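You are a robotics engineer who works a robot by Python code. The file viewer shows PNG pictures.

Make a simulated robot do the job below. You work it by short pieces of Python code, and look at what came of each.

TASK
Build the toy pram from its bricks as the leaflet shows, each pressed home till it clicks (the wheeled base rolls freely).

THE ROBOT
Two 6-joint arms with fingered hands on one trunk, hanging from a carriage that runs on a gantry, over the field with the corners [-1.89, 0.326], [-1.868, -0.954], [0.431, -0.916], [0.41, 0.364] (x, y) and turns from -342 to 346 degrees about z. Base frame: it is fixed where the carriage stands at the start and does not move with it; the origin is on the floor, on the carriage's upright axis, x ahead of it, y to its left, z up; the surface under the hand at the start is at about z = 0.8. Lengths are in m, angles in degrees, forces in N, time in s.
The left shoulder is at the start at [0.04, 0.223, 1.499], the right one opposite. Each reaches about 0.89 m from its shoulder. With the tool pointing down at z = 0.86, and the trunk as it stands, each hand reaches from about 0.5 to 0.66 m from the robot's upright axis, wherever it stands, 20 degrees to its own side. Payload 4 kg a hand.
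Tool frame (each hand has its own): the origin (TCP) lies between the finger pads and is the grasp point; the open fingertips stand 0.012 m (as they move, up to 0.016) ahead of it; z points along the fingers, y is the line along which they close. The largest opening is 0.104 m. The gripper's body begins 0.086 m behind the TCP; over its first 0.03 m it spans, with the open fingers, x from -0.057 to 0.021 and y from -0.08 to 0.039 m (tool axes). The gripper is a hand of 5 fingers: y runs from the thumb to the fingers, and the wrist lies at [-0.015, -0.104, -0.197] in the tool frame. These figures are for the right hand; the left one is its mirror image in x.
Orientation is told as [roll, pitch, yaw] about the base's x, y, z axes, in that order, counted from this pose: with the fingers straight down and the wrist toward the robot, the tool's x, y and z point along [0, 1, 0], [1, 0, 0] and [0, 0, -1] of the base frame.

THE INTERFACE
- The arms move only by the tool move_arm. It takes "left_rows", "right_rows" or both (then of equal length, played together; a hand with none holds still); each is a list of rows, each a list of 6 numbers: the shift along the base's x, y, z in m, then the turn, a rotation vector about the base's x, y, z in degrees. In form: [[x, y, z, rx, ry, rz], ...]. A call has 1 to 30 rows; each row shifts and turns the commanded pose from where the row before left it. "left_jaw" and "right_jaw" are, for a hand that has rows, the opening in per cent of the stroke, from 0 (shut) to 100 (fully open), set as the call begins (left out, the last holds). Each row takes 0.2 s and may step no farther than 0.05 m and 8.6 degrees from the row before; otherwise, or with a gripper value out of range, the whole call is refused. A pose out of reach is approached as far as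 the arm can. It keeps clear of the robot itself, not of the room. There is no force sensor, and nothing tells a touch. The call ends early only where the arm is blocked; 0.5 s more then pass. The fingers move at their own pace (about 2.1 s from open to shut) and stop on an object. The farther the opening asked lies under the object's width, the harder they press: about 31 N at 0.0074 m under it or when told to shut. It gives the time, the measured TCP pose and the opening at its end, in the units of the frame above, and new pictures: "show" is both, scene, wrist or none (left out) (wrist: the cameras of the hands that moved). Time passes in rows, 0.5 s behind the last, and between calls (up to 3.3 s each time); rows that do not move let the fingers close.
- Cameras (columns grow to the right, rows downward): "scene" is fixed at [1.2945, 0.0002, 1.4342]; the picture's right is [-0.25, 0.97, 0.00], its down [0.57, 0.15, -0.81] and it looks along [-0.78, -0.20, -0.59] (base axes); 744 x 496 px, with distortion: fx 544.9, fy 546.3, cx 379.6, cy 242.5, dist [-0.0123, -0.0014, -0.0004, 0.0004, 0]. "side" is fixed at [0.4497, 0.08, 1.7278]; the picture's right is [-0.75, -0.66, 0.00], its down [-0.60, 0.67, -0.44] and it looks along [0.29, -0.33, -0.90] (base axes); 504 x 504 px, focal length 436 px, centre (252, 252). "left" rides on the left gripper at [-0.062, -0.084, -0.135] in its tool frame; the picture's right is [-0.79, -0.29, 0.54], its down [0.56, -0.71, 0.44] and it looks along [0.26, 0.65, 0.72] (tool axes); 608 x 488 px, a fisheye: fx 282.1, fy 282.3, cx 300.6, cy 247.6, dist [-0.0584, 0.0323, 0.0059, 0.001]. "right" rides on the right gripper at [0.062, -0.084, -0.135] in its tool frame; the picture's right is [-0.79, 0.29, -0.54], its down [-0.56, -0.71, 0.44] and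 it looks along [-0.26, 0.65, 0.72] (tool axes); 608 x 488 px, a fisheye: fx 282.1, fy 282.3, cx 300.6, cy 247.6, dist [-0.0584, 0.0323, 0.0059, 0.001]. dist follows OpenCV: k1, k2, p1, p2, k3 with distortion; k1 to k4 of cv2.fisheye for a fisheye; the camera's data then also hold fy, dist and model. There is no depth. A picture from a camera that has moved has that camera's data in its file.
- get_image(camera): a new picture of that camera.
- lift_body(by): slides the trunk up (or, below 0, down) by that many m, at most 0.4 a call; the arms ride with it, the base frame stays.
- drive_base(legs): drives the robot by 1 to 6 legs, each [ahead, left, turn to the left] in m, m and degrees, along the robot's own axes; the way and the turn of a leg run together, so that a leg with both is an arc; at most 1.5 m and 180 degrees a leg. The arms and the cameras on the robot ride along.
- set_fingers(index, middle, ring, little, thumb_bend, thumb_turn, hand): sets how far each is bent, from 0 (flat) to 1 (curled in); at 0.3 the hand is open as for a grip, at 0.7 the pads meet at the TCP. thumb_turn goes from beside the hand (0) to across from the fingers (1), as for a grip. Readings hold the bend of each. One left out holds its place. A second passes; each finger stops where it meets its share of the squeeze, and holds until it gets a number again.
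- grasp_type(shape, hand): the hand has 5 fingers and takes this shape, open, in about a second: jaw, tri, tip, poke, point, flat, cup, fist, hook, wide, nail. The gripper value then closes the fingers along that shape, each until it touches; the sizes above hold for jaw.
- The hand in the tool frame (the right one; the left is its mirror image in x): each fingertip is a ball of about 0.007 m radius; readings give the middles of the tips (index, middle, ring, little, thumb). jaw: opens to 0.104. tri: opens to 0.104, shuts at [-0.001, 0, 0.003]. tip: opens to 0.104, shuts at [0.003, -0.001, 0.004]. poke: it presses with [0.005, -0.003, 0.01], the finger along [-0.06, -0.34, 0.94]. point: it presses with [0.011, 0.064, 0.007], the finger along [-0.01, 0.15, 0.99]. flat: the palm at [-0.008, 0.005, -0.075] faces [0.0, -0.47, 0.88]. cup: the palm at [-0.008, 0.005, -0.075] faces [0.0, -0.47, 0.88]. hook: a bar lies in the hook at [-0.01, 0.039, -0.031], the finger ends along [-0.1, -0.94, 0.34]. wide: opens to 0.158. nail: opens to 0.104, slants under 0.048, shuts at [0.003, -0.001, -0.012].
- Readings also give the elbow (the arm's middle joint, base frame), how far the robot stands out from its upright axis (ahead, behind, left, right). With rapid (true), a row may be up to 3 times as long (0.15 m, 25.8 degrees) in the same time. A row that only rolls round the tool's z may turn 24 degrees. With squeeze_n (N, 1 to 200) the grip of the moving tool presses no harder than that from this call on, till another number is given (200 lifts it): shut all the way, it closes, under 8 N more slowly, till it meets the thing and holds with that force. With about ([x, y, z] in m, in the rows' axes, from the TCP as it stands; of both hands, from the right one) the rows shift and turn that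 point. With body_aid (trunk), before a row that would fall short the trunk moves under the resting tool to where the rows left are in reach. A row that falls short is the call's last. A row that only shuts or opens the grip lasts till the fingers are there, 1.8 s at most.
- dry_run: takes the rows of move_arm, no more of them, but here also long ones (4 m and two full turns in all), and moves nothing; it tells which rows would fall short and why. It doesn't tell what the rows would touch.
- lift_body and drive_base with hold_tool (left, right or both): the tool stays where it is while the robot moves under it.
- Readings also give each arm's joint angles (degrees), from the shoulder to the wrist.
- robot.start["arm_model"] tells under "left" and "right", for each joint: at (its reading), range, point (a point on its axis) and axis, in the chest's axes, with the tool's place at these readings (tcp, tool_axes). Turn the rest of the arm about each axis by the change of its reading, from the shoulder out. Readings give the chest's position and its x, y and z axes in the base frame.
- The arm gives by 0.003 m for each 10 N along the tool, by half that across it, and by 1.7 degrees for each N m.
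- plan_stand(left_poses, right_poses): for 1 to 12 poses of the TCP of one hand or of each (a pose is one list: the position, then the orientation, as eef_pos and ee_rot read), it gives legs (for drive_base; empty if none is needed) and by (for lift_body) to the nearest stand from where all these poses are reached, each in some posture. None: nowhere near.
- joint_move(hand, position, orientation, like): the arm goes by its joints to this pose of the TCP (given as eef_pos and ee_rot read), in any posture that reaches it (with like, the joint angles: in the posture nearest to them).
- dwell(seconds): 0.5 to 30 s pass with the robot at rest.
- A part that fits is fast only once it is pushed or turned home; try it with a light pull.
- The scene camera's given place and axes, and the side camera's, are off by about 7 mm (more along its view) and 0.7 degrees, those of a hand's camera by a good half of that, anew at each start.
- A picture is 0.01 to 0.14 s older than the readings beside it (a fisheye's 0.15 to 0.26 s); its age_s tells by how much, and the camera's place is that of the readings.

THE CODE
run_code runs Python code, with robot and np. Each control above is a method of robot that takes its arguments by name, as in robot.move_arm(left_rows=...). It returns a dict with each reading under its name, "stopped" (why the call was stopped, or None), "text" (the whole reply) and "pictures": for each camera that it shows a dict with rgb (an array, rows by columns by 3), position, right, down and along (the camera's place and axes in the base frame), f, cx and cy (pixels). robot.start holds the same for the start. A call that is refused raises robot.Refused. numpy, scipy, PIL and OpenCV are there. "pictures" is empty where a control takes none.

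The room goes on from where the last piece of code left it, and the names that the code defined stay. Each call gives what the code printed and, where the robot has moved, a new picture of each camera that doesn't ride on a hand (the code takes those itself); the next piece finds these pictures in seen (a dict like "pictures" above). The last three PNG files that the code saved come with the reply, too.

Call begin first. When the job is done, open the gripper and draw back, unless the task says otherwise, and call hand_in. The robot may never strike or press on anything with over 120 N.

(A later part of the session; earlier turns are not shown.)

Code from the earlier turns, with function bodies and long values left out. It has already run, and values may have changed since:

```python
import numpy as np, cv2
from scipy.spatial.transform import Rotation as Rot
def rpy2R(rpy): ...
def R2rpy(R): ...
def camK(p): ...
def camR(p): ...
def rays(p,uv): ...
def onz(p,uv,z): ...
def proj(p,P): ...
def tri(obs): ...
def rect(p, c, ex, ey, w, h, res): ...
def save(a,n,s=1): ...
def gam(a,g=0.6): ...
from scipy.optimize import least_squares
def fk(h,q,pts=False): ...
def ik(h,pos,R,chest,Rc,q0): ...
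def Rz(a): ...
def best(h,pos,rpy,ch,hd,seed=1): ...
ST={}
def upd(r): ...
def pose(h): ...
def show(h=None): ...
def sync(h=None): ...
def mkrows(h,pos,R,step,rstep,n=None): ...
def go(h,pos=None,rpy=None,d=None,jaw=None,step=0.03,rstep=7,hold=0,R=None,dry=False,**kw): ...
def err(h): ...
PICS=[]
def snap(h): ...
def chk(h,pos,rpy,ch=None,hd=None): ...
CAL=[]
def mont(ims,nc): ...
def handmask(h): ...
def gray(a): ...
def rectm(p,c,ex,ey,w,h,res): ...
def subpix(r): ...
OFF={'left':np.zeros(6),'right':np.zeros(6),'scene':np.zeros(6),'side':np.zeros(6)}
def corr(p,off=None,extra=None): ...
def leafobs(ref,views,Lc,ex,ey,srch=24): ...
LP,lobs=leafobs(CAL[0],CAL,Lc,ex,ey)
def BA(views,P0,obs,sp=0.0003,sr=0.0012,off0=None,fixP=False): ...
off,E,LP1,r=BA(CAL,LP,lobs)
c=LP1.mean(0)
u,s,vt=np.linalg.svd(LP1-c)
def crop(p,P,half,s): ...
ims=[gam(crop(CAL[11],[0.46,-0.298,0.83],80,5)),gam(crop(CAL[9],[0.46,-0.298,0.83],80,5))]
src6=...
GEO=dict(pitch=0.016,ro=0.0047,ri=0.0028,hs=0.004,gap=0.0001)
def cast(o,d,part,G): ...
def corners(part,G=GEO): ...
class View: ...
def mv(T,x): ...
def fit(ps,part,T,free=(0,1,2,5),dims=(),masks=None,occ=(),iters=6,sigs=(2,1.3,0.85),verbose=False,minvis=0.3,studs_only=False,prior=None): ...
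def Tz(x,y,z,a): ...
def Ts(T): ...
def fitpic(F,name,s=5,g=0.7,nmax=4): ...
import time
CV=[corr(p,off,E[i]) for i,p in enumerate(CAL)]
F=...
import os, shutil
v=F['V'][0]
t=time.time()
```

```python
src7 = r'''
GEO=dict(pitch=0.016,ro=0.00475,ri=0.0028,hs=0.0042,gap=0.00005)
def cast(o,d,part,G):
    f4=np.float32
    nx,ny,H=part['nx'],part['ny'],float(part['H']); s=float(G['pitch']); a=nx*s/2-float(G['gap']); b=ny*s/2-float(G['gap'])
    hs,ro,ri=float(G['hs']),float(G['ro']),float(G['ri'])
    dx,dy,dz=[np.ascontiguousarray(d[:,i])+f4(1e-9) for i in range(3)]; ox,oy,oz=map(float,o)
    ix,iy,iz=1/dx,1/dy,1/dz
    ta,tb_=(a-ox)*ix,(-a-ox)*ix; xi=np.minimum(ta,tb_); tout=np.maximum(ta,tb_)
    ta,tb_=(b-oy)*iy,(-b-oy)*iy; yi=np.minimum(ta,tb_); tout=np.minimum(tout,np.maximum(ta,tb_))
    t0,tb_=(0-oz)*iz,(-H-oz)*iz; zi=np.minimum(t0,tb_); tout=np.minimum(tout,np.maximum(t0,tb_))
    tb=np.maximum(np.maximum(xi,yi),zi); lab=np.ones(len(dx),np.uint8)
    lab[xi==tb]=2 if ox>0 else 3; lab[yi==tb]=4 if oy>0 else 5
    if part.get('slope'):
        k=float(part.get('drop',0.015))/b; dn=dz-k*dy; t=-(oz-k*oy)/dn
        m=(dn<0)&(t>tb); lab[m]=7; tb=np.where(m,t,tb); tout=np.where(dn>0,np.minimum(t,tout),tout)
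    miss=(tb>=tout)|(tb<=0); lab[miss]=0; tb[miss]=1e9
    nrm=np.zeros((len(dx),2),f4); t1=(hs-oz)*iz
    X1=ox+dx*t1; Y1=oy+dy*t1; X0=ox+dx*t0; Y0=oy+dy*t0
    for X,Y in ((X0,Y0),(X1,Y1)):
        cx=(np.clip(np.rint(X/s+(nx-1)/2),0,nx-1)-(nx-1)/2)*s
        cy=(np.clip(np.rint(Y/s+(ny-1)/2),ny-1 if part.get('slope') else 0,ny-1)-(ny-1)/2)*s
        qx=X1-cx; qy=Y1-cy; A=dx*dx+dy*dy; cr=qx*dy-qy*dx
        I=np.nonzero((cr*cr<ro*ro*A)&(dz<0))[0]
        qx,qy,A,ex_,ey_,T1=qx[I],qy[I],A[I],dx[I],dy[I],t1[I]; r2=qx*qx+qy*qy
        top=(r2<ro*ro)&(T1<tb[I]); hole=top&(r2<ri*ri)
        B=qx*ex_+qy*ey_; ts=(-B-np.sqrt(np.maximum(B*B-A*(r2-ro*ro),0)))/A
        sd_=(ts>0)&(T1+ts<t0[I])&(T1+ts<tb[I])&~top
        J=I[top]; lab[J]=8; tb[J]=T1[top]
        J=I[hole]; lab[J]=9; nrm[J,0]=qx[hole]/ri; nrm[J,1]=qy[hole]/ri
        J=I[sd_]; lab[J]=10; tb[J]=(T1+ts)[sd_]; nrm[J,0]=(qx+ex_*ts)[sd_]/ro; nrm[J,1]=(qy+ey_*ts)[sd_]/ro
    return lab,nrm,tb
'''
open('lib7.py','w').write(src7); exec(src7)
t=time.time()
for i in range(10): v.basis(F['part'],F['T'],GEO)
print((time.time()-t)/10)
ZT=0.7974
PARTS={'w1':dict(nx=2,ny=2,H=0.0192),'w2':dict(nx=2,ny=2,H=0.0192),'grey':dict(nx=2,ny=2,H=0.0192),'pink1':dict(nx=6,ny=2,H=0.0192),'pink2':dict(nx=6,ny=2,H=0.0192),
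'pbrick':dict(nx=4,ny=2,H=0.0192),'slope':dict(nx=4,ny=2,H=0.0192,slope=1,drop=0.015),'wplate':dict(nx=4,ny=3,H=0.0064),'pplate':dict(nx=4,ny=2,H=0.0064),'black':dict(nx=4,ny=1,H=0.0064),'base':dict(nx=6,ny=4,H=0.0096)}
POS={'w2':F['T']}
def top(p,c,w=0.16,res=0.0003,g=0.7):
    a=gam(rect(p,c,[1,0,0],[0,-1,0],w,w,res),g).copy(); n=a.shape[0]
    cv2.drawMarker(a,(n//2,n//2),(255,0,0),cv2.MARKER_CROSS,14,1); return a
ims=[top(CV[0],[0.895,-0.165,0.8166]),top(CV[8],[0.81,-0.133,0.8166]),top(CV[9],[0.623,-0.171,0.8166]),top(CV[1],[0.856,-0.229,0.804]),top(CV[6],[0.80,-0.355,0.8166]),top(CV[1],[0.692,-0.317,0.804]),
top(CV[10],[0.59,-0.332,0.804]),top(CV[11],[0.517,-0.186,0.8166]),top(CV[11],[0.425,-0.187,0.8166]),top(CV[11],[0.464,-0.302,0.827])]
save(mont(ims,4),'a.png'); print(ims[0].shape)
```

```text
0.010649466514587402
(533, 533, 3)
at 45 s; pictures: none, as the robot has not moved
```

View /workdir/runs/start0/a.png

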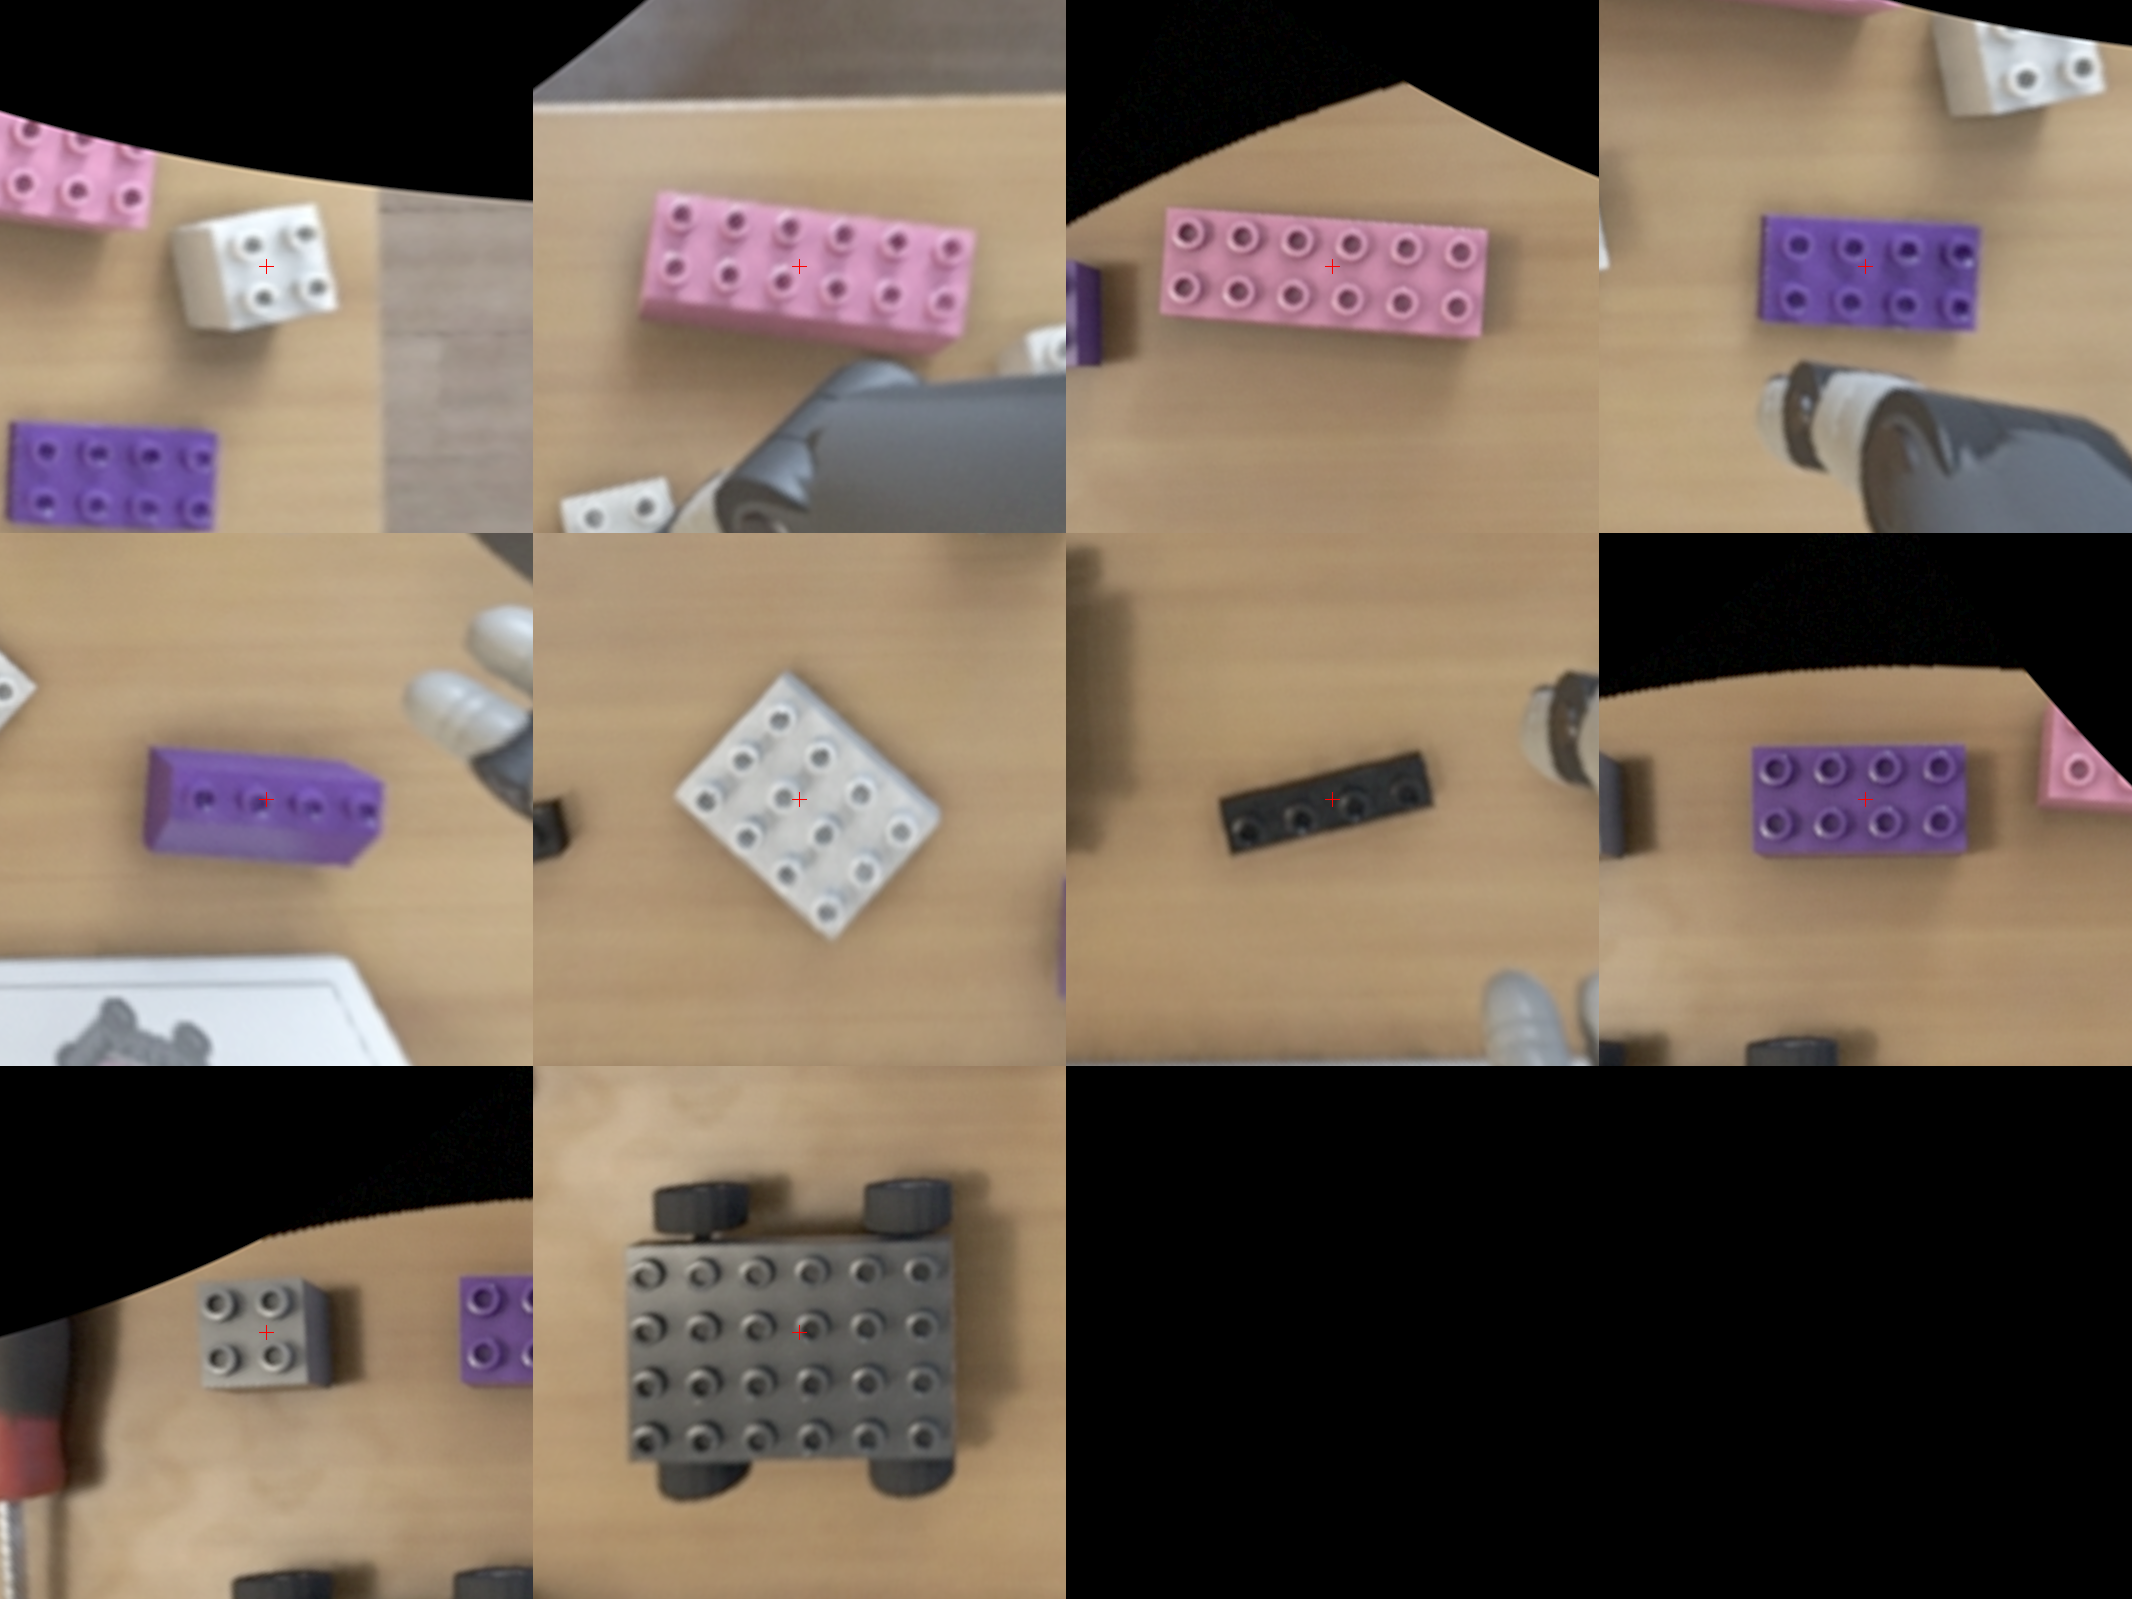

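```python
init={'w1':(0.898,-0.165,0.8166,11),'pink1':(0.8128,-0.1325,0.8166,-7),'pink2':(0.6205,-0.1727,0.8166,-4),'pplate':(0.858,-0.231,0.804,-3),'slope':(0.8025,-0.364,0.8166,-3),
'wplate':(0.694,-0.3195,0.804,-43),'black':(0.5885,-0.3335,0.804,13),'pbrick':(0.515,-0.185,0.8166,1),'grey':(0.4205,-0.187,0.8166,2),'base':(0.4625,-0.3075,0.833,0.7)}
t=time.time(); FF={}
for k,a in init.items():
    F=fit(CV,PARTS[k],Tz(*a),sigs=(2,1.3),iters=5,minvis=0.7,studs_only=(k=='base'))
    F=fit(CV,PARTS[k],F['T'],dims=() if k=='base' else ('H','hs')+(('drop',) if k=='slope' else ()),sigs=(0.85,),iters=4,minvis=0.7,studs_only=(k=='base'))
    POS[k]=F['T']; FF[k]=F
    print(k,Ts(F['T']),len(F['V']),{a:round(float(b),4) for a,b in F['part'].items()},round(F['G']['hs'],4),(F['sd']*1e3).round(2),round(time.time()-t))
fitpic(FF['base'],'a.png',s=4,nmax=5); fitpic(FF['wplate'],'b.png',nmax=5); fitpic(FF['black'],'c.png',nmax=6)
```

```text
w1 [ 899.61 -164.93  813.84] [ 0.    0.   11.98] 4 {'nx': 2.0, 'ny': 2.0, 'H': 0.0196} 0.0042 [0.1  0.05 0.13 3.3  0.37 0.14] 3
pink1 [ 813.38 -131.84  815.8 ] [ 0.    0.   -7.42] 5 {'nx': 6.0, 'ny': 2.0, 'H': 0.0246} 0.0043 [0.05 0.04 0.1  0.9  0.66 0.13] 12
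pink2 [ 620.54 -172.71  816.57] [ 0.    0.   -4.04] 10 {'nx': 6.0, 'ny': 2.0, 'H': 0.0189} 0.0048 [0.02 0.02 0.06 0.5  0.62 0.09] 31
pplate [ 858.03 -231.27  802.77] [ 0.    0.   -2.52] 9 {'nx': 4.0, 'ny': 2.0, 'H': 0.005} 0.005 [0.07 0.05 0.11 1.67 0.28 0.15] 39
slope [ 802.77 -362.95  816.24] [ 0.    0.   -4.28] 5 {'nx': 4.0, 'ny': 2.0, 'H': 0.0185, 'slope': 1.0, 'drop': 0.0125} 0.0046 [0.07 0.07 0.14 1.85 0.2  0.21 0.27] 46
wplate [ 694.15 -319.62  804.26] [  0.     0.   -42.53] 10 {'nx': 4.0, 'ny': 3.0, 'H': 0.0066} 0.0038 [0.03 0.03 0.06 0.81 0.26 0.09] 60
black [ 587.97 -333.74  803.87] [ 0.    0.   13.66] 9 {'nx': 4.0, 'ny': 1.0, 'H': 0.0061} 0.0048 [0.05 0.05 0.07 1.35 0.24 0.16] 67
pbrick [ 515.11 -185.55  817.29] [0.   0.   0.64] 6 {'nx': 4.0, 'ny': 2.0, 'H': 0.0194} 0.0039 [0.04 0.03 0.08 1.36 0.36 0.12] 76
grey [ 420.96 -186.9   816.88] [0.   0.   2.54] 3 {'nx': 2.0, 'ny': 2.0, 'H': 0.0208} 0.0043 [0.11 0.08 0.19 4.81 0.44 0.23] 78
base [ 461.99 -306.13  830.16] [0. 0. 1.] 8 {'nx': 6.0, 'ny': 4.0, 'H': 0.0096} 0.0042 [0.04 0.03 0.04 0.67] 93
at 45 s; pictures: a.png, c.png
```

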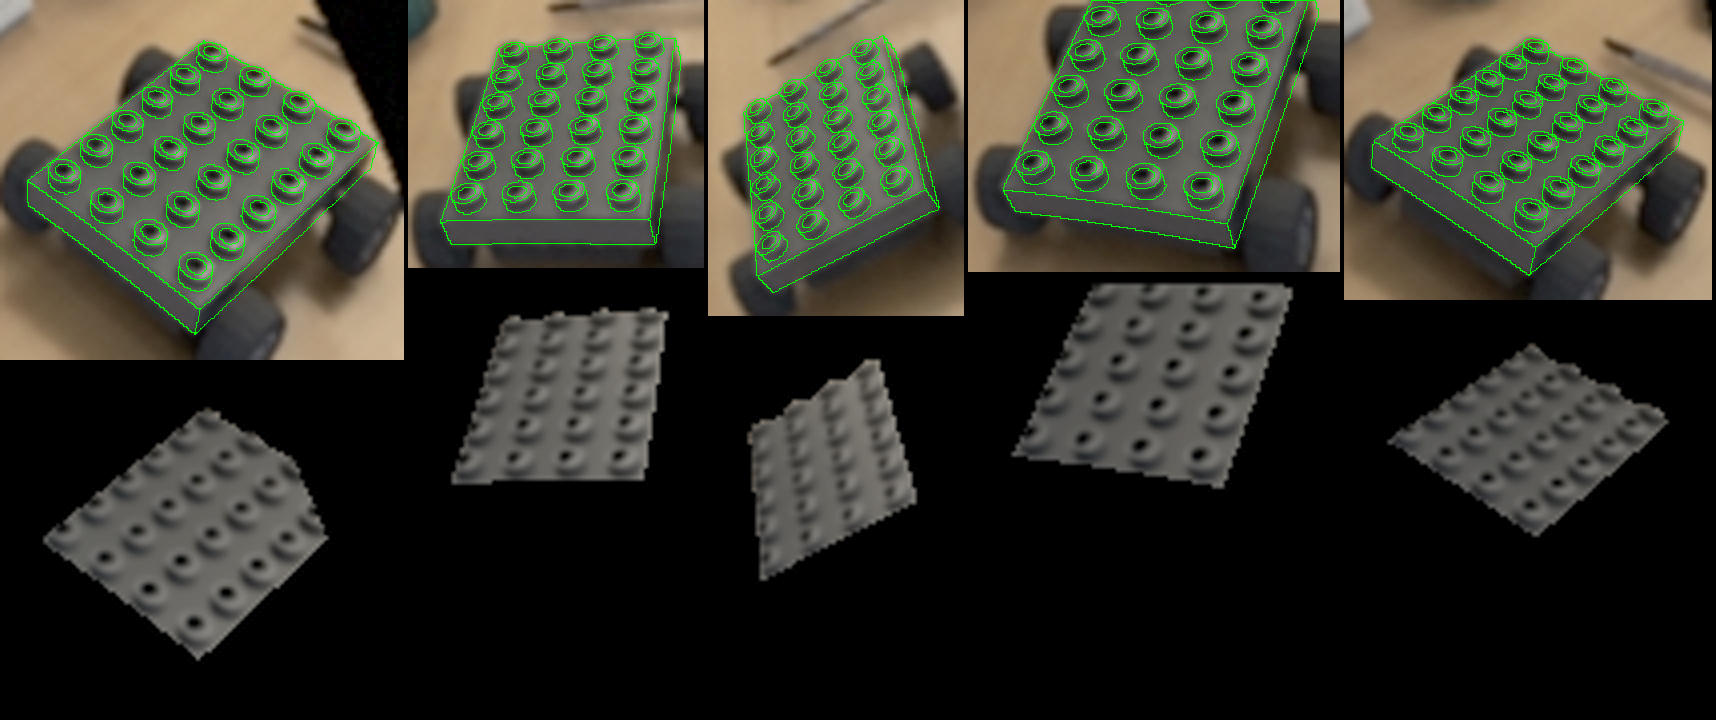

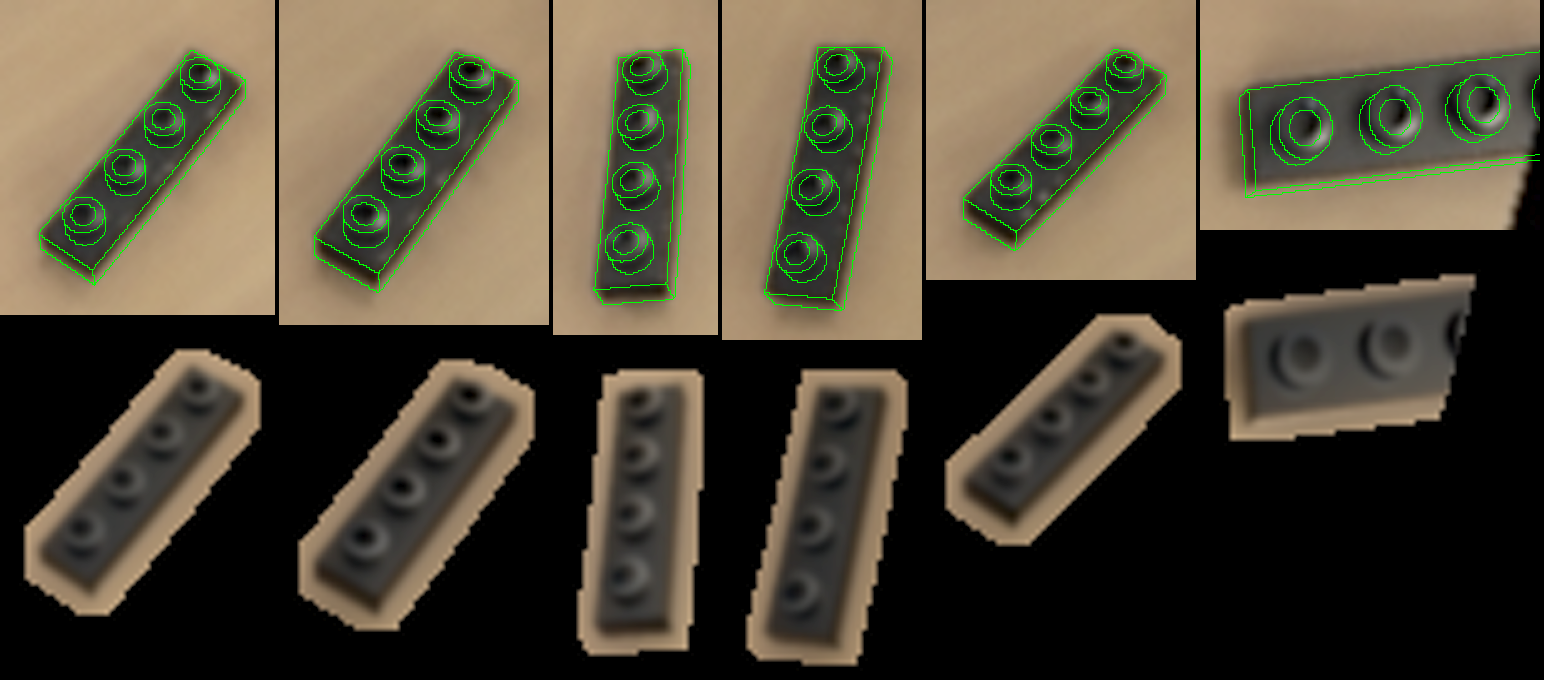

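```python
GEO['hs']=0.0044; PARTS['slope']['drop']=0.0128
def brickobs(views,keys,j0):
    obs=[]; P=[]
    for k in keys:
        T=POS[k]; P.append(T[0]+[0,0,0.002])
        for i,v in enumerate(views):
            V=View(v,PARTS[k],T)
            if not V.ok or V.vis<0.85: continue
            uv=proj(v,corners(PARTS[k])@T[1].T+T[0])
            if uv[:,1].max()>492 or uv[:,1].min()<-4 or uv[:,0].max()>610: continue
            F=fit([v],PARTS[k],T,free=(0,1),sigs=(1.3,0.85),iters=4,studs_only=(k=='base'))
            obs.append((i,j0+len(P)-1,proj(v,F['T'][0]+[0,0,0.002])[0]))
    return np.array(P),obs
keys=list(POS); BP,bobs=brickobs(CV,keys,len(LP))
print(len(bobs))
off,E,P1,r=BA(CAL,np.r_[LP1,BP],lobs+bobs); print((E*1e3).round(2))
for k,p in zip(keys,P1[len(LP):]): print(k,(p*1e3-[0,0,2]).round(2), round(p[2]*1e3-2-PARTS[k]['H']*1e3,2))
print([(o[0],keys[o[1]-len(LP)],o[2].round(0).tolist(),x.round(2).tolist()) for o,x in zip(bobs,r[len(lobs):]) if np.abs(x).max()>0.3])
```

```text
64
rms px 0.074 med 0.034 off [-0.6  -1.96  3.44  1.7  12.   -4.25] sd [0.38 0.35 0.56 1.02 0.91 1.29]
[[-0.17 -0.33 -0.35  1.44  0.91 -1.49]
 [ 0.54  0.13  0.59 -2.16  0.9  -0.77]
 [ 0.41 -0.11  0.28 -0.23  1.67 -0.02]
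 [-0.11  0.31 -0.39 -0.58 -0.13  0.62]
 [ 0.1  -0.04 -0.02  0.96  0.08  1.63]
 [-0.27 -0.1   0.33  0.13 -0.43 -0.55]
 [-0.56  0.2  -0.81  0.18 -0.58  0.24]
 [-0.08  0.18  0.23 -1.09 -1.02 -0.27]
 [-0.08 -0.35 -0.22  1.3   0.24  0.23]
 [ 0.19  0.07  0.17  0.53 -1.02  1.14]
 [ 0.06 -0.11  0.08 -0.4   0.08 -2.09]
 [-0.03  0.15  0.13 -0.04 -0.41  1.25]]
w2 [ 757.69 -214.85  816.54] 797.34
w1 [ 898.55 -164.78  815.01] 795.81
pink1 [ 813.74 -131.19  815.12] 795.92
pink2 [ 620.27 -172.77  816.1 ] 796.9
pplate [ 857.86 -231.24  803.31] 796.91
slope [ 802.68 -362.52  817.09] 797.89
wplate [ 694.17 -319.61  803.96] 797.56
black [ 588.01 -333.8   803.87] 797.47
pbrick [ 515.16 -185.71  816.92] 797.72
grey [ 421.47 -187.25  817.21] 798.01
base [ 461.79 -306.42  829.61] 820.01
[(2, 'w2', [439.0, 392.0], [-0.08, -0.4]), (6, 'w2', [345.0, 418.0], [-0.24, 0.48]), (8, 'black', [513.0, 324.0], [-0.38, 0.32]), (3, 'grey', [374.0, 113.0], [0.33, -0.41]), (5, 'base', [561.0, 198.0], [-0.37, -0.12]), (11, 'base', [437.0, 249.0], [0.45, 0.21])]
at 45 s; pictures: none, as the robot has not moved
```

```python
OFF['left']=off; ZT=0.7975
for k,p in zip(keys,P1[len(LP):]):
    POS[k]=(np.array([p[0],p[1],ZT+PARTS[k]['H'] if k!='base' else 0.830]),POS[k][1])
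sync()
go('left',[0.7577,-0.2148,0.92],[0,0,-77.5],jaw=55)
go('left',[0.7577,-0.2148,0.86],hold=2); show('left')
def mvr(h,rows,**kw):
    r=upd(robot.move_arm(**{h+'_rows':[list(map(float,x)) for x in rows]},**kw)); return r
def st(h='left'): print(np.round(np.array(ST[h+'_eef_pos'])*1e3,1),ST[h+'_ee_rot'],ST['chest position'])
for i in range(3): mvr('left',[[0]*6]); st()
for d in ([.0005,0,0],[.0005,0,0],[.0005,0,0],[-.0005,0,0],[-.0005,0,0],[-.0005,0,0],[0,.0005,0],[0,.0005,0],[0,.0005,0],[0,-.0005,0],[0,-.0005,0],[0,-.0005,0],[0,0,.001],[0,0,.001],[0,0,-.001],[0,0,-.001]):
    mvr('left',[d+[0,0,0]]); print(d,end=' '); st()
```

```text
left [0.761, -0.2135, 0.8628] [0.0, 0.4, -77.3] w 0.0545 tri q [-7.2, 16.7, 0.0, 95.4, 5.8, -52.8, 18.4]
chest [0.3689, 0.2323, 1.42] [0.371, 0.2301, -90.3] t 47.5
[ 760.9 -213.5  862.9] [0.0, 0.4, -77.2] [0.3689, 0.2322, 1.42]
[ 760.8 -213.4  862.9] [0.0, 0.4, -77.2] [0.3689, 0.2322, 1.42]
[ 760.8 -213.4  862.9] [0.0, 0.4, -77.2] [0.3689, 0.2322, 1.42]
[0.0005, 0, 0] [ 758.9 -213.2  860.8] [0.0, 0.4, -77.2] [0.3689, 0.2323, 1.42]
[0.0005, 0, 0] [ 759.7 -213.5  861.7] [0.0, 0.4, -77.2] [0.369, 0.2322, 1.42]
[0.0005, 0, 0] [ 760.2 -213.5  861.5] [0.0, 0.4, -77.2] [0.3689, 0.2322, 1.42]
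[-0.0005, 0, 0] [ 760.2 -213.6  861.6] [0.0, 0.4, -77.2] [0.3689, 0.2322, 1.42]
[-0.0005, 0, 0] [ 760.7 -214.7  859.3] [0.0, 0.4, -77.2] [0.3688, 0.2322, 1.42]
[-0.0005, 0, 0] [ 760.8 -214.7  859.4] [0.0, 0.4, -77.2] [0.3689, 0.2322, 1.42]
[0, 0.0005, 0] [ 758.8 -213.5  861.3] [0.0, 0.4, -77.2] [0.3689, 0.2323, 1.42]
[0, 0.0005, 0] [ 758.8 -213.7  861.3] [0.0, 0.4, -77.2] [0.3689, 0.2322, 1.42]
[0, 0.0005, 0] [ 757.  -212.4  859.4] [0.0, 0.4, -77.2] [0.3688, 0.2323, 1.42]
[0, -0.0005, 0] [ 757.1 -212.6  859.4] [0.0, 0.4, -77.2] [0.3689, 0.2322, 1.42]
[0, -0.0005, 0] [ 758.1 -212.8  859.6] [0.0, 0.4, -77.2] [0.3689, 0.2322, 1.42]
[0, -0.0005, 0] [ 758.2 -212.5  859.6] [0.0, 0.4, -77.2] [0.3689, 0.2322, 1.42]
[0, 0, 0.001] [ 758.3 -213.8  860.7] [0.0, 0.4, -77.2] [0.3689, 0.2322, 1.42]
[0, 0, 0.001] [ 757.8 -214.9  862.4] [0.0, 0.4, -77.2] [0.3689, 0.2322, 1.42]
[0, 0, -0.001] [ 757.4 -213.6  861.5] [0.0, 0.4, -77.2] [0.3689, 0.2322, 1.42]
[0, 0, -0.001] [ 757.7 -213.6  859.6] [0.0, 0.5, -77.2] [0.3689, 0.2323, 1.42]
at 55 s; pictures: scene, side
```

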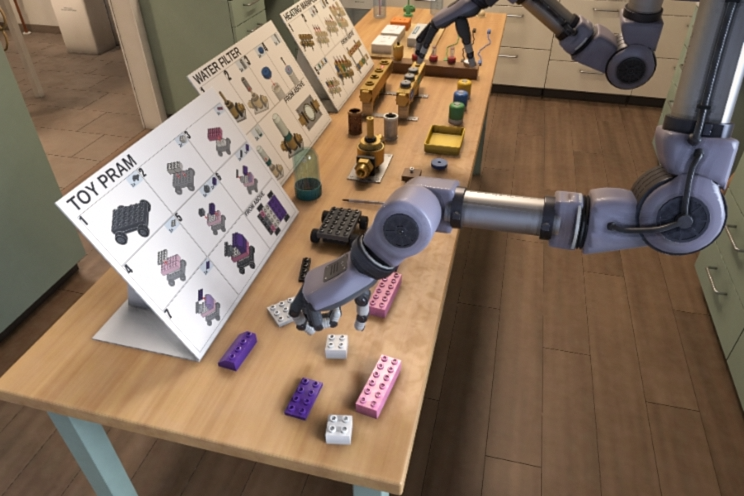

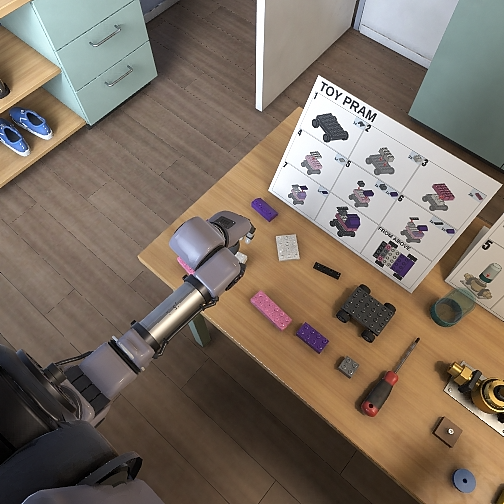

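```python
def tcp_from_cam(p):
    s=-1 if p['cam']=='left' else 1
    return np.array(p['position'])-p['tcp'][1]@np.array([0.062*s,-0.084,-0.135])
for p in CAL[:12]: print(((p['tcp'][1].T@(np.array(p['position'])-p['tcp'][0]))*1e3).round(2), Rot.from_matrix(p['tcp'][1].T@camR(p)).as_rotvec(degrees=True).round(2))
log=[]
for d in ([0,0,0],[.0005,0,0],[.0005,0,0],[.0005,0,0],[-.0005,0,0],[-.0005,0,0],[-.0005,0,0],[0,.0005,0],[0,.0005,0],[0,.0005,0],[0,-.0005,0],[0,-.0005,0],[0,-.0005,0],[0,0,.001],[0,0,-.001]):
    mvr('left',[d+[0,0,0],[0]*6]); p=snap('left')
    F=fit([corr(p)],PARTS['wplate'],POS['wplate'],free=(0,1,2),sigs=(1.3,0.85),iters=5)
    e=(F['T'][0]-POS['wplate'][0])*1e3
    print(d,(p['tcp'][0]*1e3).round(1),(tcp_from_cam(p)*1e3).round(1),'seen err',e.round(2),'true',(tcp_from_cam(p)*1e3-e).round(1),ST['left_joint angles'])
save(p['rgb'],'a.png',2)
```

```text
[ -61.63  -83.11 -133.03] [ -35.41  -47.47 -140.75]
[ -62.44  -82.01 -135.43] [ -35.18  -47.55 -140.71]
[ -59.14  -83.41 -134.8 ] [ -35.07  -47.75 -140.59]
[ -61.13  -82.58 -135.38] [ -35.1   -47.44 -140.74]
[ -61.39  -82.52 -136.48] [ -35.14  -47.66 -140.86]
[ -61.26  -82.24 -136.29] [ -35.16  -47.48 -140.88]
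[ -62.13  -82.97 -133.97] [ -34.94  -47.42 -140.79]
[ -64.34  -83.07 -134.98] [ -35.01  -47.36 -140.92]
[ -61.9   -83.46 -134.37] [ -34.97  -47.25 -140.82]
[ -62.19  -82.31 -135.89] [ -34.94  -47.42 -140.85]
[ -61.73  -83.22 -134.48] [ -35.17  -47.44 -140.66]
[ -60.94  -82.71 -136.42] [ -34.85  -47.32 -140.84]
[0, 0, 0] [ 757.7 -213.8  859.7] [ 758.7 -213.7  860. ] seen err [0.4  2.03 0.07] true [ 758.3 -215.7  859.9] [-7.0, 16.4, 0.0, 94.9, 5.5, -52.4, 18.3]
[0.0005, 0, 0] [ 757.7 -213.7  859.7] [ 758.7 -213.7  860. ] seen err [ 0.41  1.87 -0.08] true [ 758.3 -215.5  860.1] [-7.0, 16.4, 0.0, 94.9, 5.5, -52.4, 18.3]
[0.0005, 0, 0] [ 759.3 -213.9  860.9] [ 759.  -214.3  860.4] seen err [0.04 0.68 0.5 ] true [ 758.9 -214.9  859.9] [-7.1, 16.5, 0.0, 94.8, 5.7, -52.4, 18.3]
[0.0005, 0, 0] [ 758.6 -214.8  861.4] [ 760.  -215.4  862.2] seen err [ 0.24 -0.68  2.2 ] true [ 759.7 -214.7  860. ] [-6.9, 16.6, 0.0, 94.9, 5.7, -52.5, 18.3]
[-0.0005, 0, 0] [ 759.9 -213.5  859.1] [ 759.1 -214.6  860.9] seen err [-0.99  1.95  0.08] true [ 760.1 -216.5  860.8] [-7.1, 16.5, 0.0, 94.8, 5.7, -52.4, 18.3]
[-0.0005, 0, 0] [ 759.8 -213.6  859.1] [ 759.  -214.7  860.9] seen err [-0.84  0.56  1.04] true [ 759.8 -215.2  859.9] [-7.1, 16.5, 0.0, 94.8, 5.7, -52.4, 18.3]
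[-0.0005, 0, 0] [ 759.8 -213.7  859.2] [ 759.  -214.7  861. ] seen err [-0.77  0.73  1.26] true [ 759.7 -215.4  859.8] [-7.1, 16.5, 0.0, 94.8, 5.7, -52.4, 18.3]
[0, 0.0005, 0] [ 759.8 -213.7  859.2] [ 759.  -214.7  861. ] seen err [-0.79  0.86  1.37] true [ 759.8 -215.5  859.7] [-7.1, 16.5, 0.0, 94.8, 5.7, -52.4, 18.3]
[0, 0.0005, 0] [ 759.9 -212.6  859.5] [ 759.6 -213.2  859.8] seen err [0.7  1.18 0.14] true [ 758.9 -214.3  859.7] [-7.3, 16.5, 0.0, 95.1, 5.6, -52.4, 18.4]
[0, 0.0005, 0] [ 759.8 -212.4  859.6] [ 759.6 -213.1  859.9] seen err [0.93 0.49 0.28] true [ 758.6 -213.5  859.6] [-7.3, 16.5, 0.0, 95.1, 5.6, -52.4, 18.4]
[0, -0.0005, 0] [ 757.1 -214.6  860.6] [ 758.9 -214.3  859.1] seen err [-0.54 -0.32 -0.77] true [ 759.4 -213.9  859.9] [-7.1, 16.4, 0.0, 94.9, 5.5, -52.4, 18.3]
[0, -0.0005, 0] [ 757.1 -214.4  860.5] [ 758.9 -214.1  859. ] seen err [ 0.13  1.16 -0.87] true [ 758.7 -215.2  859.9] [-7.1, 16.4, 0.0, 94.9, 5.5, -52.4, 18.3]
[0, -0.0005, 0] [ 757.1 -214.3  860.4] [ 758.9 -214.   859. ] seen err [ 0.18  1.3  -0.71] true [ 758.7 -215.3  859.7] [-7.1, 16.4, 0.0, 94.9, 5.5, -52.4, 18.3]
[0, 0, 0.001] [ 757.7 -214.5  861.1] [ 758.9 -213.9  861.4] seen err [0.53 1.24 1.08] true [ 758.3 -215.1  860.3] [-7.1, 16.4, 0.0, 95.1, 5.5, -52.6, 18.4]
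[0, 0, -0.001] [ 757.7 -214.4  861. ] [ 759.  -213.9  861.3] seen err [0.53 0.63 0.35] true [ 758.4 -214.5  861. ] [-7.1, 16.4, 0.0, 95.1, 5.5, -52.6, 18.4]
at 63 s; pictures: scene, side, a.png
```

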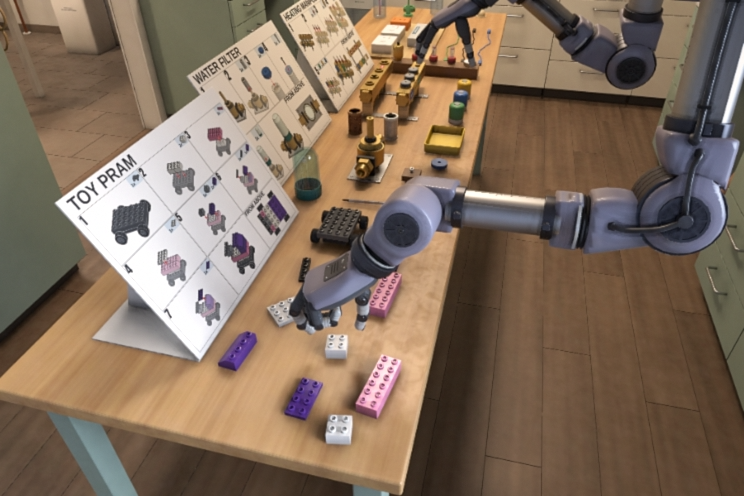

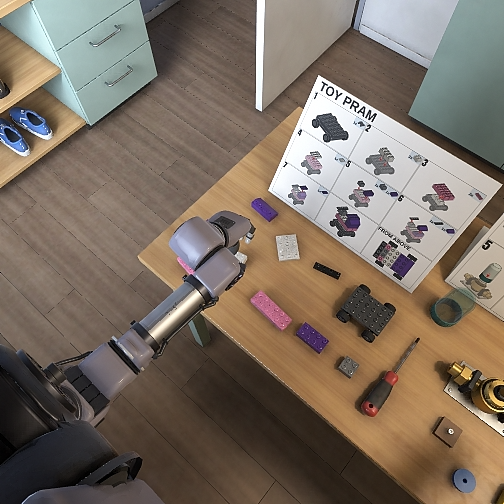

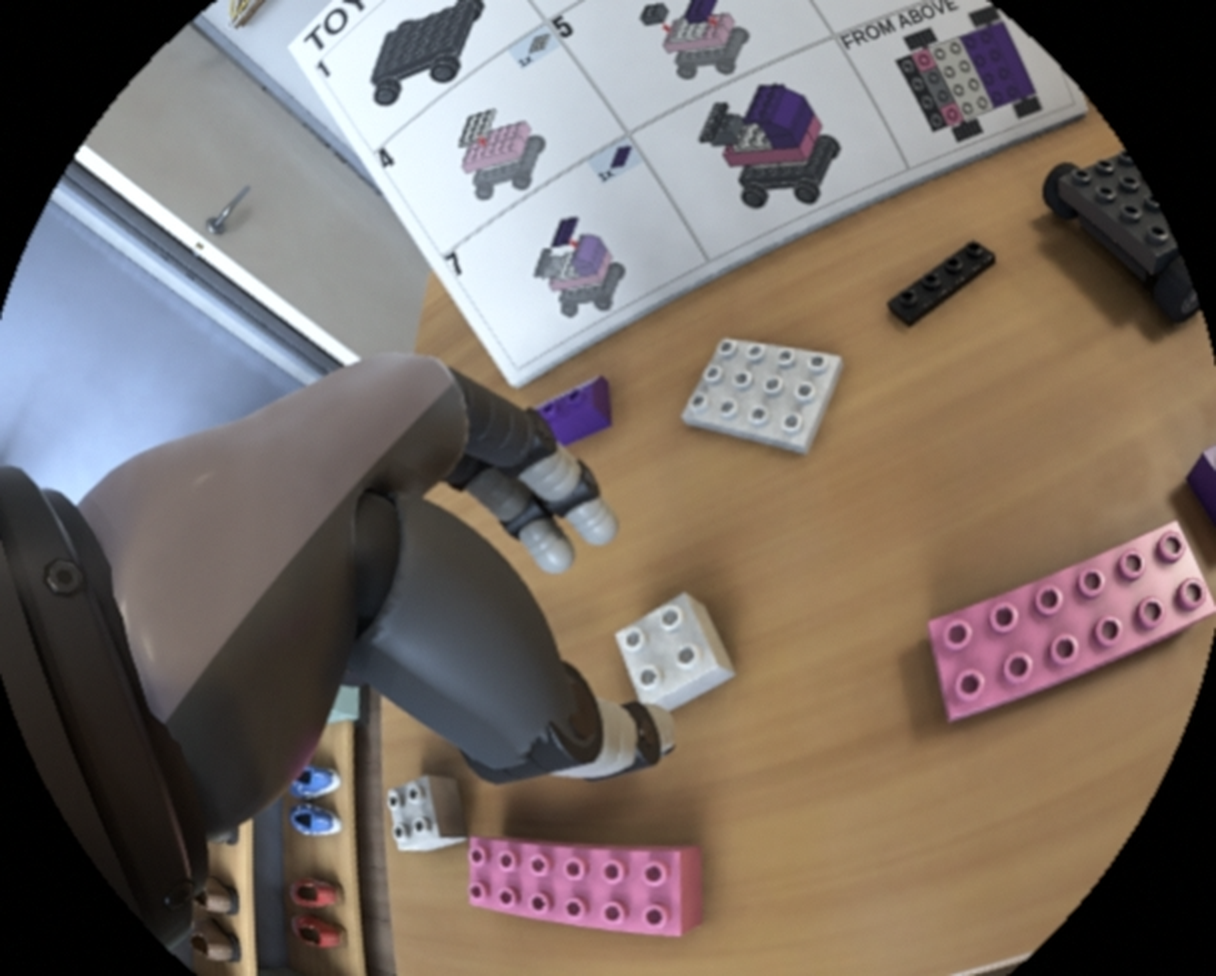

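```python
src8 = r'''
CT={'left':(np.array([-0.062,-0.0838,-0.135]),None),'right':(np.array([0.062,-0.0838,-0.135]),None)}
def camtool(p):
    # the same picture, with the true camera placed in the tool frame
    h=p['cam']; q=dict(p); q['position']=CT[h][0]; q['right'],q['down'],q['along']=CT[h][1].T; return corr(q)
def toolpose(pc):
    # tool pose in the world from a corrected (or localised) camera
    q=camtool(pc); R=camR(pc)@camR(q).T; return np.array(pc['position'])-R@q['position'],R
def mul(A,B): return (A[0]+A[1]@B[0],A[1]@B[1])
def inv(A): return (-A[1].T@A[0],A[1].T)
MAPS=[]
def mkmap(views,c,ex,ey,W,H,npts=120,res=0.0005,hs=16):
    n=np.cross(ex,ey); acc=0; wa=0
    for v in views:
        g=gray(rect(v,c,ex,ey,W,H,res)); m=cv2.erode(rectm(v,c,ex,ey,W,H,res).astype(np.uint8),np.ones((9,9),np.uint8)).astype(np.float32)
        ny,nx=g.shape; X,Y=np.meshgrid((np.arange(nx)-nx/2)*res,(np.arange(ny)-ny/2)*res)
        D=np.array(v['position'])-(c+X[...,None]*ex+Y[...,None]*ey); L=np.linalg.norm(D,axis=2); w=cv2.GaussianBlur(m,(0,0),6)*m*(np.abs(D@n)/L**2)**6
        gm=cv2.GaussianBlur(g*m,(0,0),40)/(cv2.GaussianBlur(m,(0,0),40)+1e-6)
        acc=acc+w*g/(gm+1); wa=wa+w
    G=(150*acc/(wa+1e-9)).astype(np.float32); M=cv2.erode((wa>1e-3).astype(np.uint8),np.ones((2*hs+3,2*hs+3),np.uint8),borderValue=0)
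    b=hs+12; M[:b]=0;M[-b:]=0;M[:,:b]=0;M[:,-b:]=0
    pts=cv2.goodFeaturesToTrack(cv2.GaussianBlur(G,(0,0),1.5),npts,0.02,20,mask=M,blockSize=17).reshape(-1,2).astype(int)
    return dict(G=G,pts=pts,c=c,ex=ex,ey=ey,W=W,H=H,res=res,hs=hs)
def mapobs(v,mp,srch=10,thr=0.88):
    c,ex,ey,W,H,res,hs=[mp[k] for k in('c','ex','ey','W','H','res','hs')]; G=mp['G']; ny,nx=G.shape
    g=gray(rect(v,c,ex,ey,W,H,res)); m=rectm(v,c,ex,ey,W,H,res); n=np.cross(ex,ey)
    to3=lambda u:c+(u[0]-nx/2)*res*ex+(u[1]-ny/2)*res*ey
    P=[];U=[]
    for x,y in mp['pts']:
        if min(x,y)<hs+srch or x+hs+srch+1>nx or y+hs+srch+1>ny: continue
        if not m[y-hs-3:y+hs+4,x-hs-3:x+hs+4].all(): continue
        X=to3((x,y)); d=np.array(v['position'])-X
        if abs(d@n)/np.linalg.norm(d)<0.4: continue
        s,mx=subpix(cv2.matchTemplate(g[y-hs-srch:y+hs+srch+1,x-hs-srch:x+hs+srch+1],G[y-hs:y+hs+1,x-hs:x+hs+1],cv2.TM_CCOEFF_NORMED))
        if mx>thr: P.append(X); U.append(proj(v,to3(np.array([x,y])+s-srch))[0])
    return P,U
def loc(p,sp=0.0005,sr=0.0013,verbose=False,srch=10):
    v=corr(p); P=[];U=[]
    for mp in MAPS:
        a,b=mapobs(v,mp,srch); P+=a; U+=b
    v['n']=len(P); v['e']=np.zeros(6)
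    if len(P)<3: return v
    P=np.array(P);U=np.array(U)
    f=lambda x:np.r_[(proj(corr(p,extra=x*1e-3),P)-U).ravel()/0.15,x[:3]*1e-3/sp,x[3:]*1e-3/sr]
    s=least_squares(f,np.zeros(6),loss='soft_l1',f_scale=2)
    v=corr(p,extra=s.x*1e-3); v['n']=len(P); v['e']=s.x; v['rms']=np.sqrt(np.mean(s.fun[:-6]**2))*0.15
    if verbose: print('loc',len(P),s.x.round(2),round(v['rms'],3))
    return v
'''
open('lib8.py','w').write(src8); exec(src8)
Rs=Rot.from_matrix([p['tcp'][1].T@camR(p) for p in PICS if p['cam']=='left']).mean()
print(Rs.as_matrix().T.round(4)); 
o=np.array([p['tcp'][1].T@(np.array(p['position'])-p['tcp'][0]) for p in PICS if p['cam']=='left']); print(o.mean(0),o.std(0))
CT['left']=(np.array([-0.0619,-0.0835,-0.1351]),Rs.as_matrix())
M=np.diag([-1,1,1.])@Rs.as_matrix()@np.diag([-1,1,1.]); CT['right']=(np.array([0.0619,-0.0835,-0.1351]),M); print(M.T.round(3))
CV=[corr(p,off,E[i]) for i,p in enumerate(CAL)]
LPp=P1[:len(LP)]; c=LPp.mean(0); n=np.linalg.svd(LPp-c)[2][2]; n*=np.sign(n[2])
lex=np.cross(n,[0,0,1.]); lex/=np.linalg.norm(lex); lex*=-np.sign(lex[0]); ley=np.cross(lex,n); ley*=-np.sign(ley[2])
c0=np.array([0.622,-0.487,0.932]); c0=c0-n*((c0-c)@n); print(c0,lex,ley)
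MAPS[:]=[mkmap(CV,c0,lex,ley,0.42,0.30)]
a=np.clip(MAPS[0]['G'],0,255).astype(np.uint8); a=cv2.cvtColor(a,cv2.COLOR_GRAY2RGB)
for x,y in MAPS[0]['pts']: cv2.circle(a,(int(x),int(y)),2,(255,0,0),-1)
save(a,'b.png',2)
for p in PICS[-15:]:
    v=loc(p); print(v['n'],round(v['rms'],3),(toolpose(v)[0]*1e3).round(2),R2rpy(toolpose(v)[1]).round(2))
def drawtips(p,name,box=(200,200,400,420),s=5):
    q=camtool(p); x0,y0,x1,y1=box; a=cv2.resize(p['rgb'][y0:y1,x0:x1],None,fx=s,fy=s,interpolation=cv2.INTER_CUBIC)
    for t in p['tips'][[0,1,4]]:
        d=t-q['position']; d/=np.linalg.norm(d); e1=np.cross(d,[0,0,1]); e1/=np.linalg.norm(e1); e2=np.cross(d,e1)
        th=np.linspace(0,2*np.pi,40)[:,None]; u=(proj(q,t+0.007*(np.cos(th)*e1+np.sin(th)*e2))-[x0,y0]+.5)*s-.5
        cv2.polylines(a,[np.round(u).astype(np.int32)],True,(255,0,0),1)
    save(a,name)
drawtips(PICS[-1],'a.png')
```

```text
[[-0.7888 -0.2894  0.5422]
 [ 0.5586 -0.7057  0.4359]
 [ 0.2565  0.6467  0.7183]]
[-0.06166276 -0.08328588 -0.13520199] [0.00109834 0.00064355 0.00107069]
[[-0.789  0.289 -0.542]
 [-0.559 -0.706  0.436]
 [-0.256  0.647  0.718]]
[ 0.62200171 -0.48714836  0.93191408] [-0.99993356 -0.01152744  0.        ] [-0.00577679  0.50110092 -0.86536957]
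60 0.067 [ 757.89 -214.63  860.31] [-3.000e-02  3.900e-01 -7.715e+01]
60 0.066 [ 757.9  -214.58  860.3 ] [-3.000e-02  3.900e-01 -7.715e+01]
61 0.071 [ 758.56 -214.62  860.15] [-5.000e-02  3.600e-01 -7.719e+01]
61 0.071 [ 759.1  -214.37  860.49] [-1.000e-02  4.600e-01 -7.718e+01]
61 0.072 [ 759.31 -215.45  861.1 ] [-4.000e-02  3.400e-01 -7.719e+01]
61 0.076 [ 759.08 -214.4   860.29] [-1.000e-02  4.100e-01 -7.718e+01]
61 0.081 [ 758.97 -214.42  860.31] [-3.000e-02  4.100e-01 -7.718e+01]
61 0.079 [ 758.99 -214.42  860.32] [-2.000e-02  4.100e-01 -7.718e+01]
60 0.077 [ 758.77 -213.84  860.05] [-4.000e-02  3.300e-01 -7.718e+01]
60 0.079 [ 758.6  -213.01  860.06] [-4.000e-02  3.600e-01 -7.718e+01]
60 0.063 [ 758.69 -213.15  860.11] [-4.00e-02  3.60e-01 -7.72e+01]
60 0.064 [ 758.04 -214.43  859.94] [-7.000e-02  3.200e-01 -7.721e+01]
60 0.066 [ 758.01 -214.37  859.79] [ -0.08   0.33 -77.21]
61 0.067 [ 757.84 -214.34  860.89] [-5.00e-02  3.50e-01 -7.72e+01]
61 0.065 [ 758.03 -214.25  860.97] [-5.000e-02  3.500e-01 -7.721e+01]
at 63 s; pictures: b.png, a.png
```

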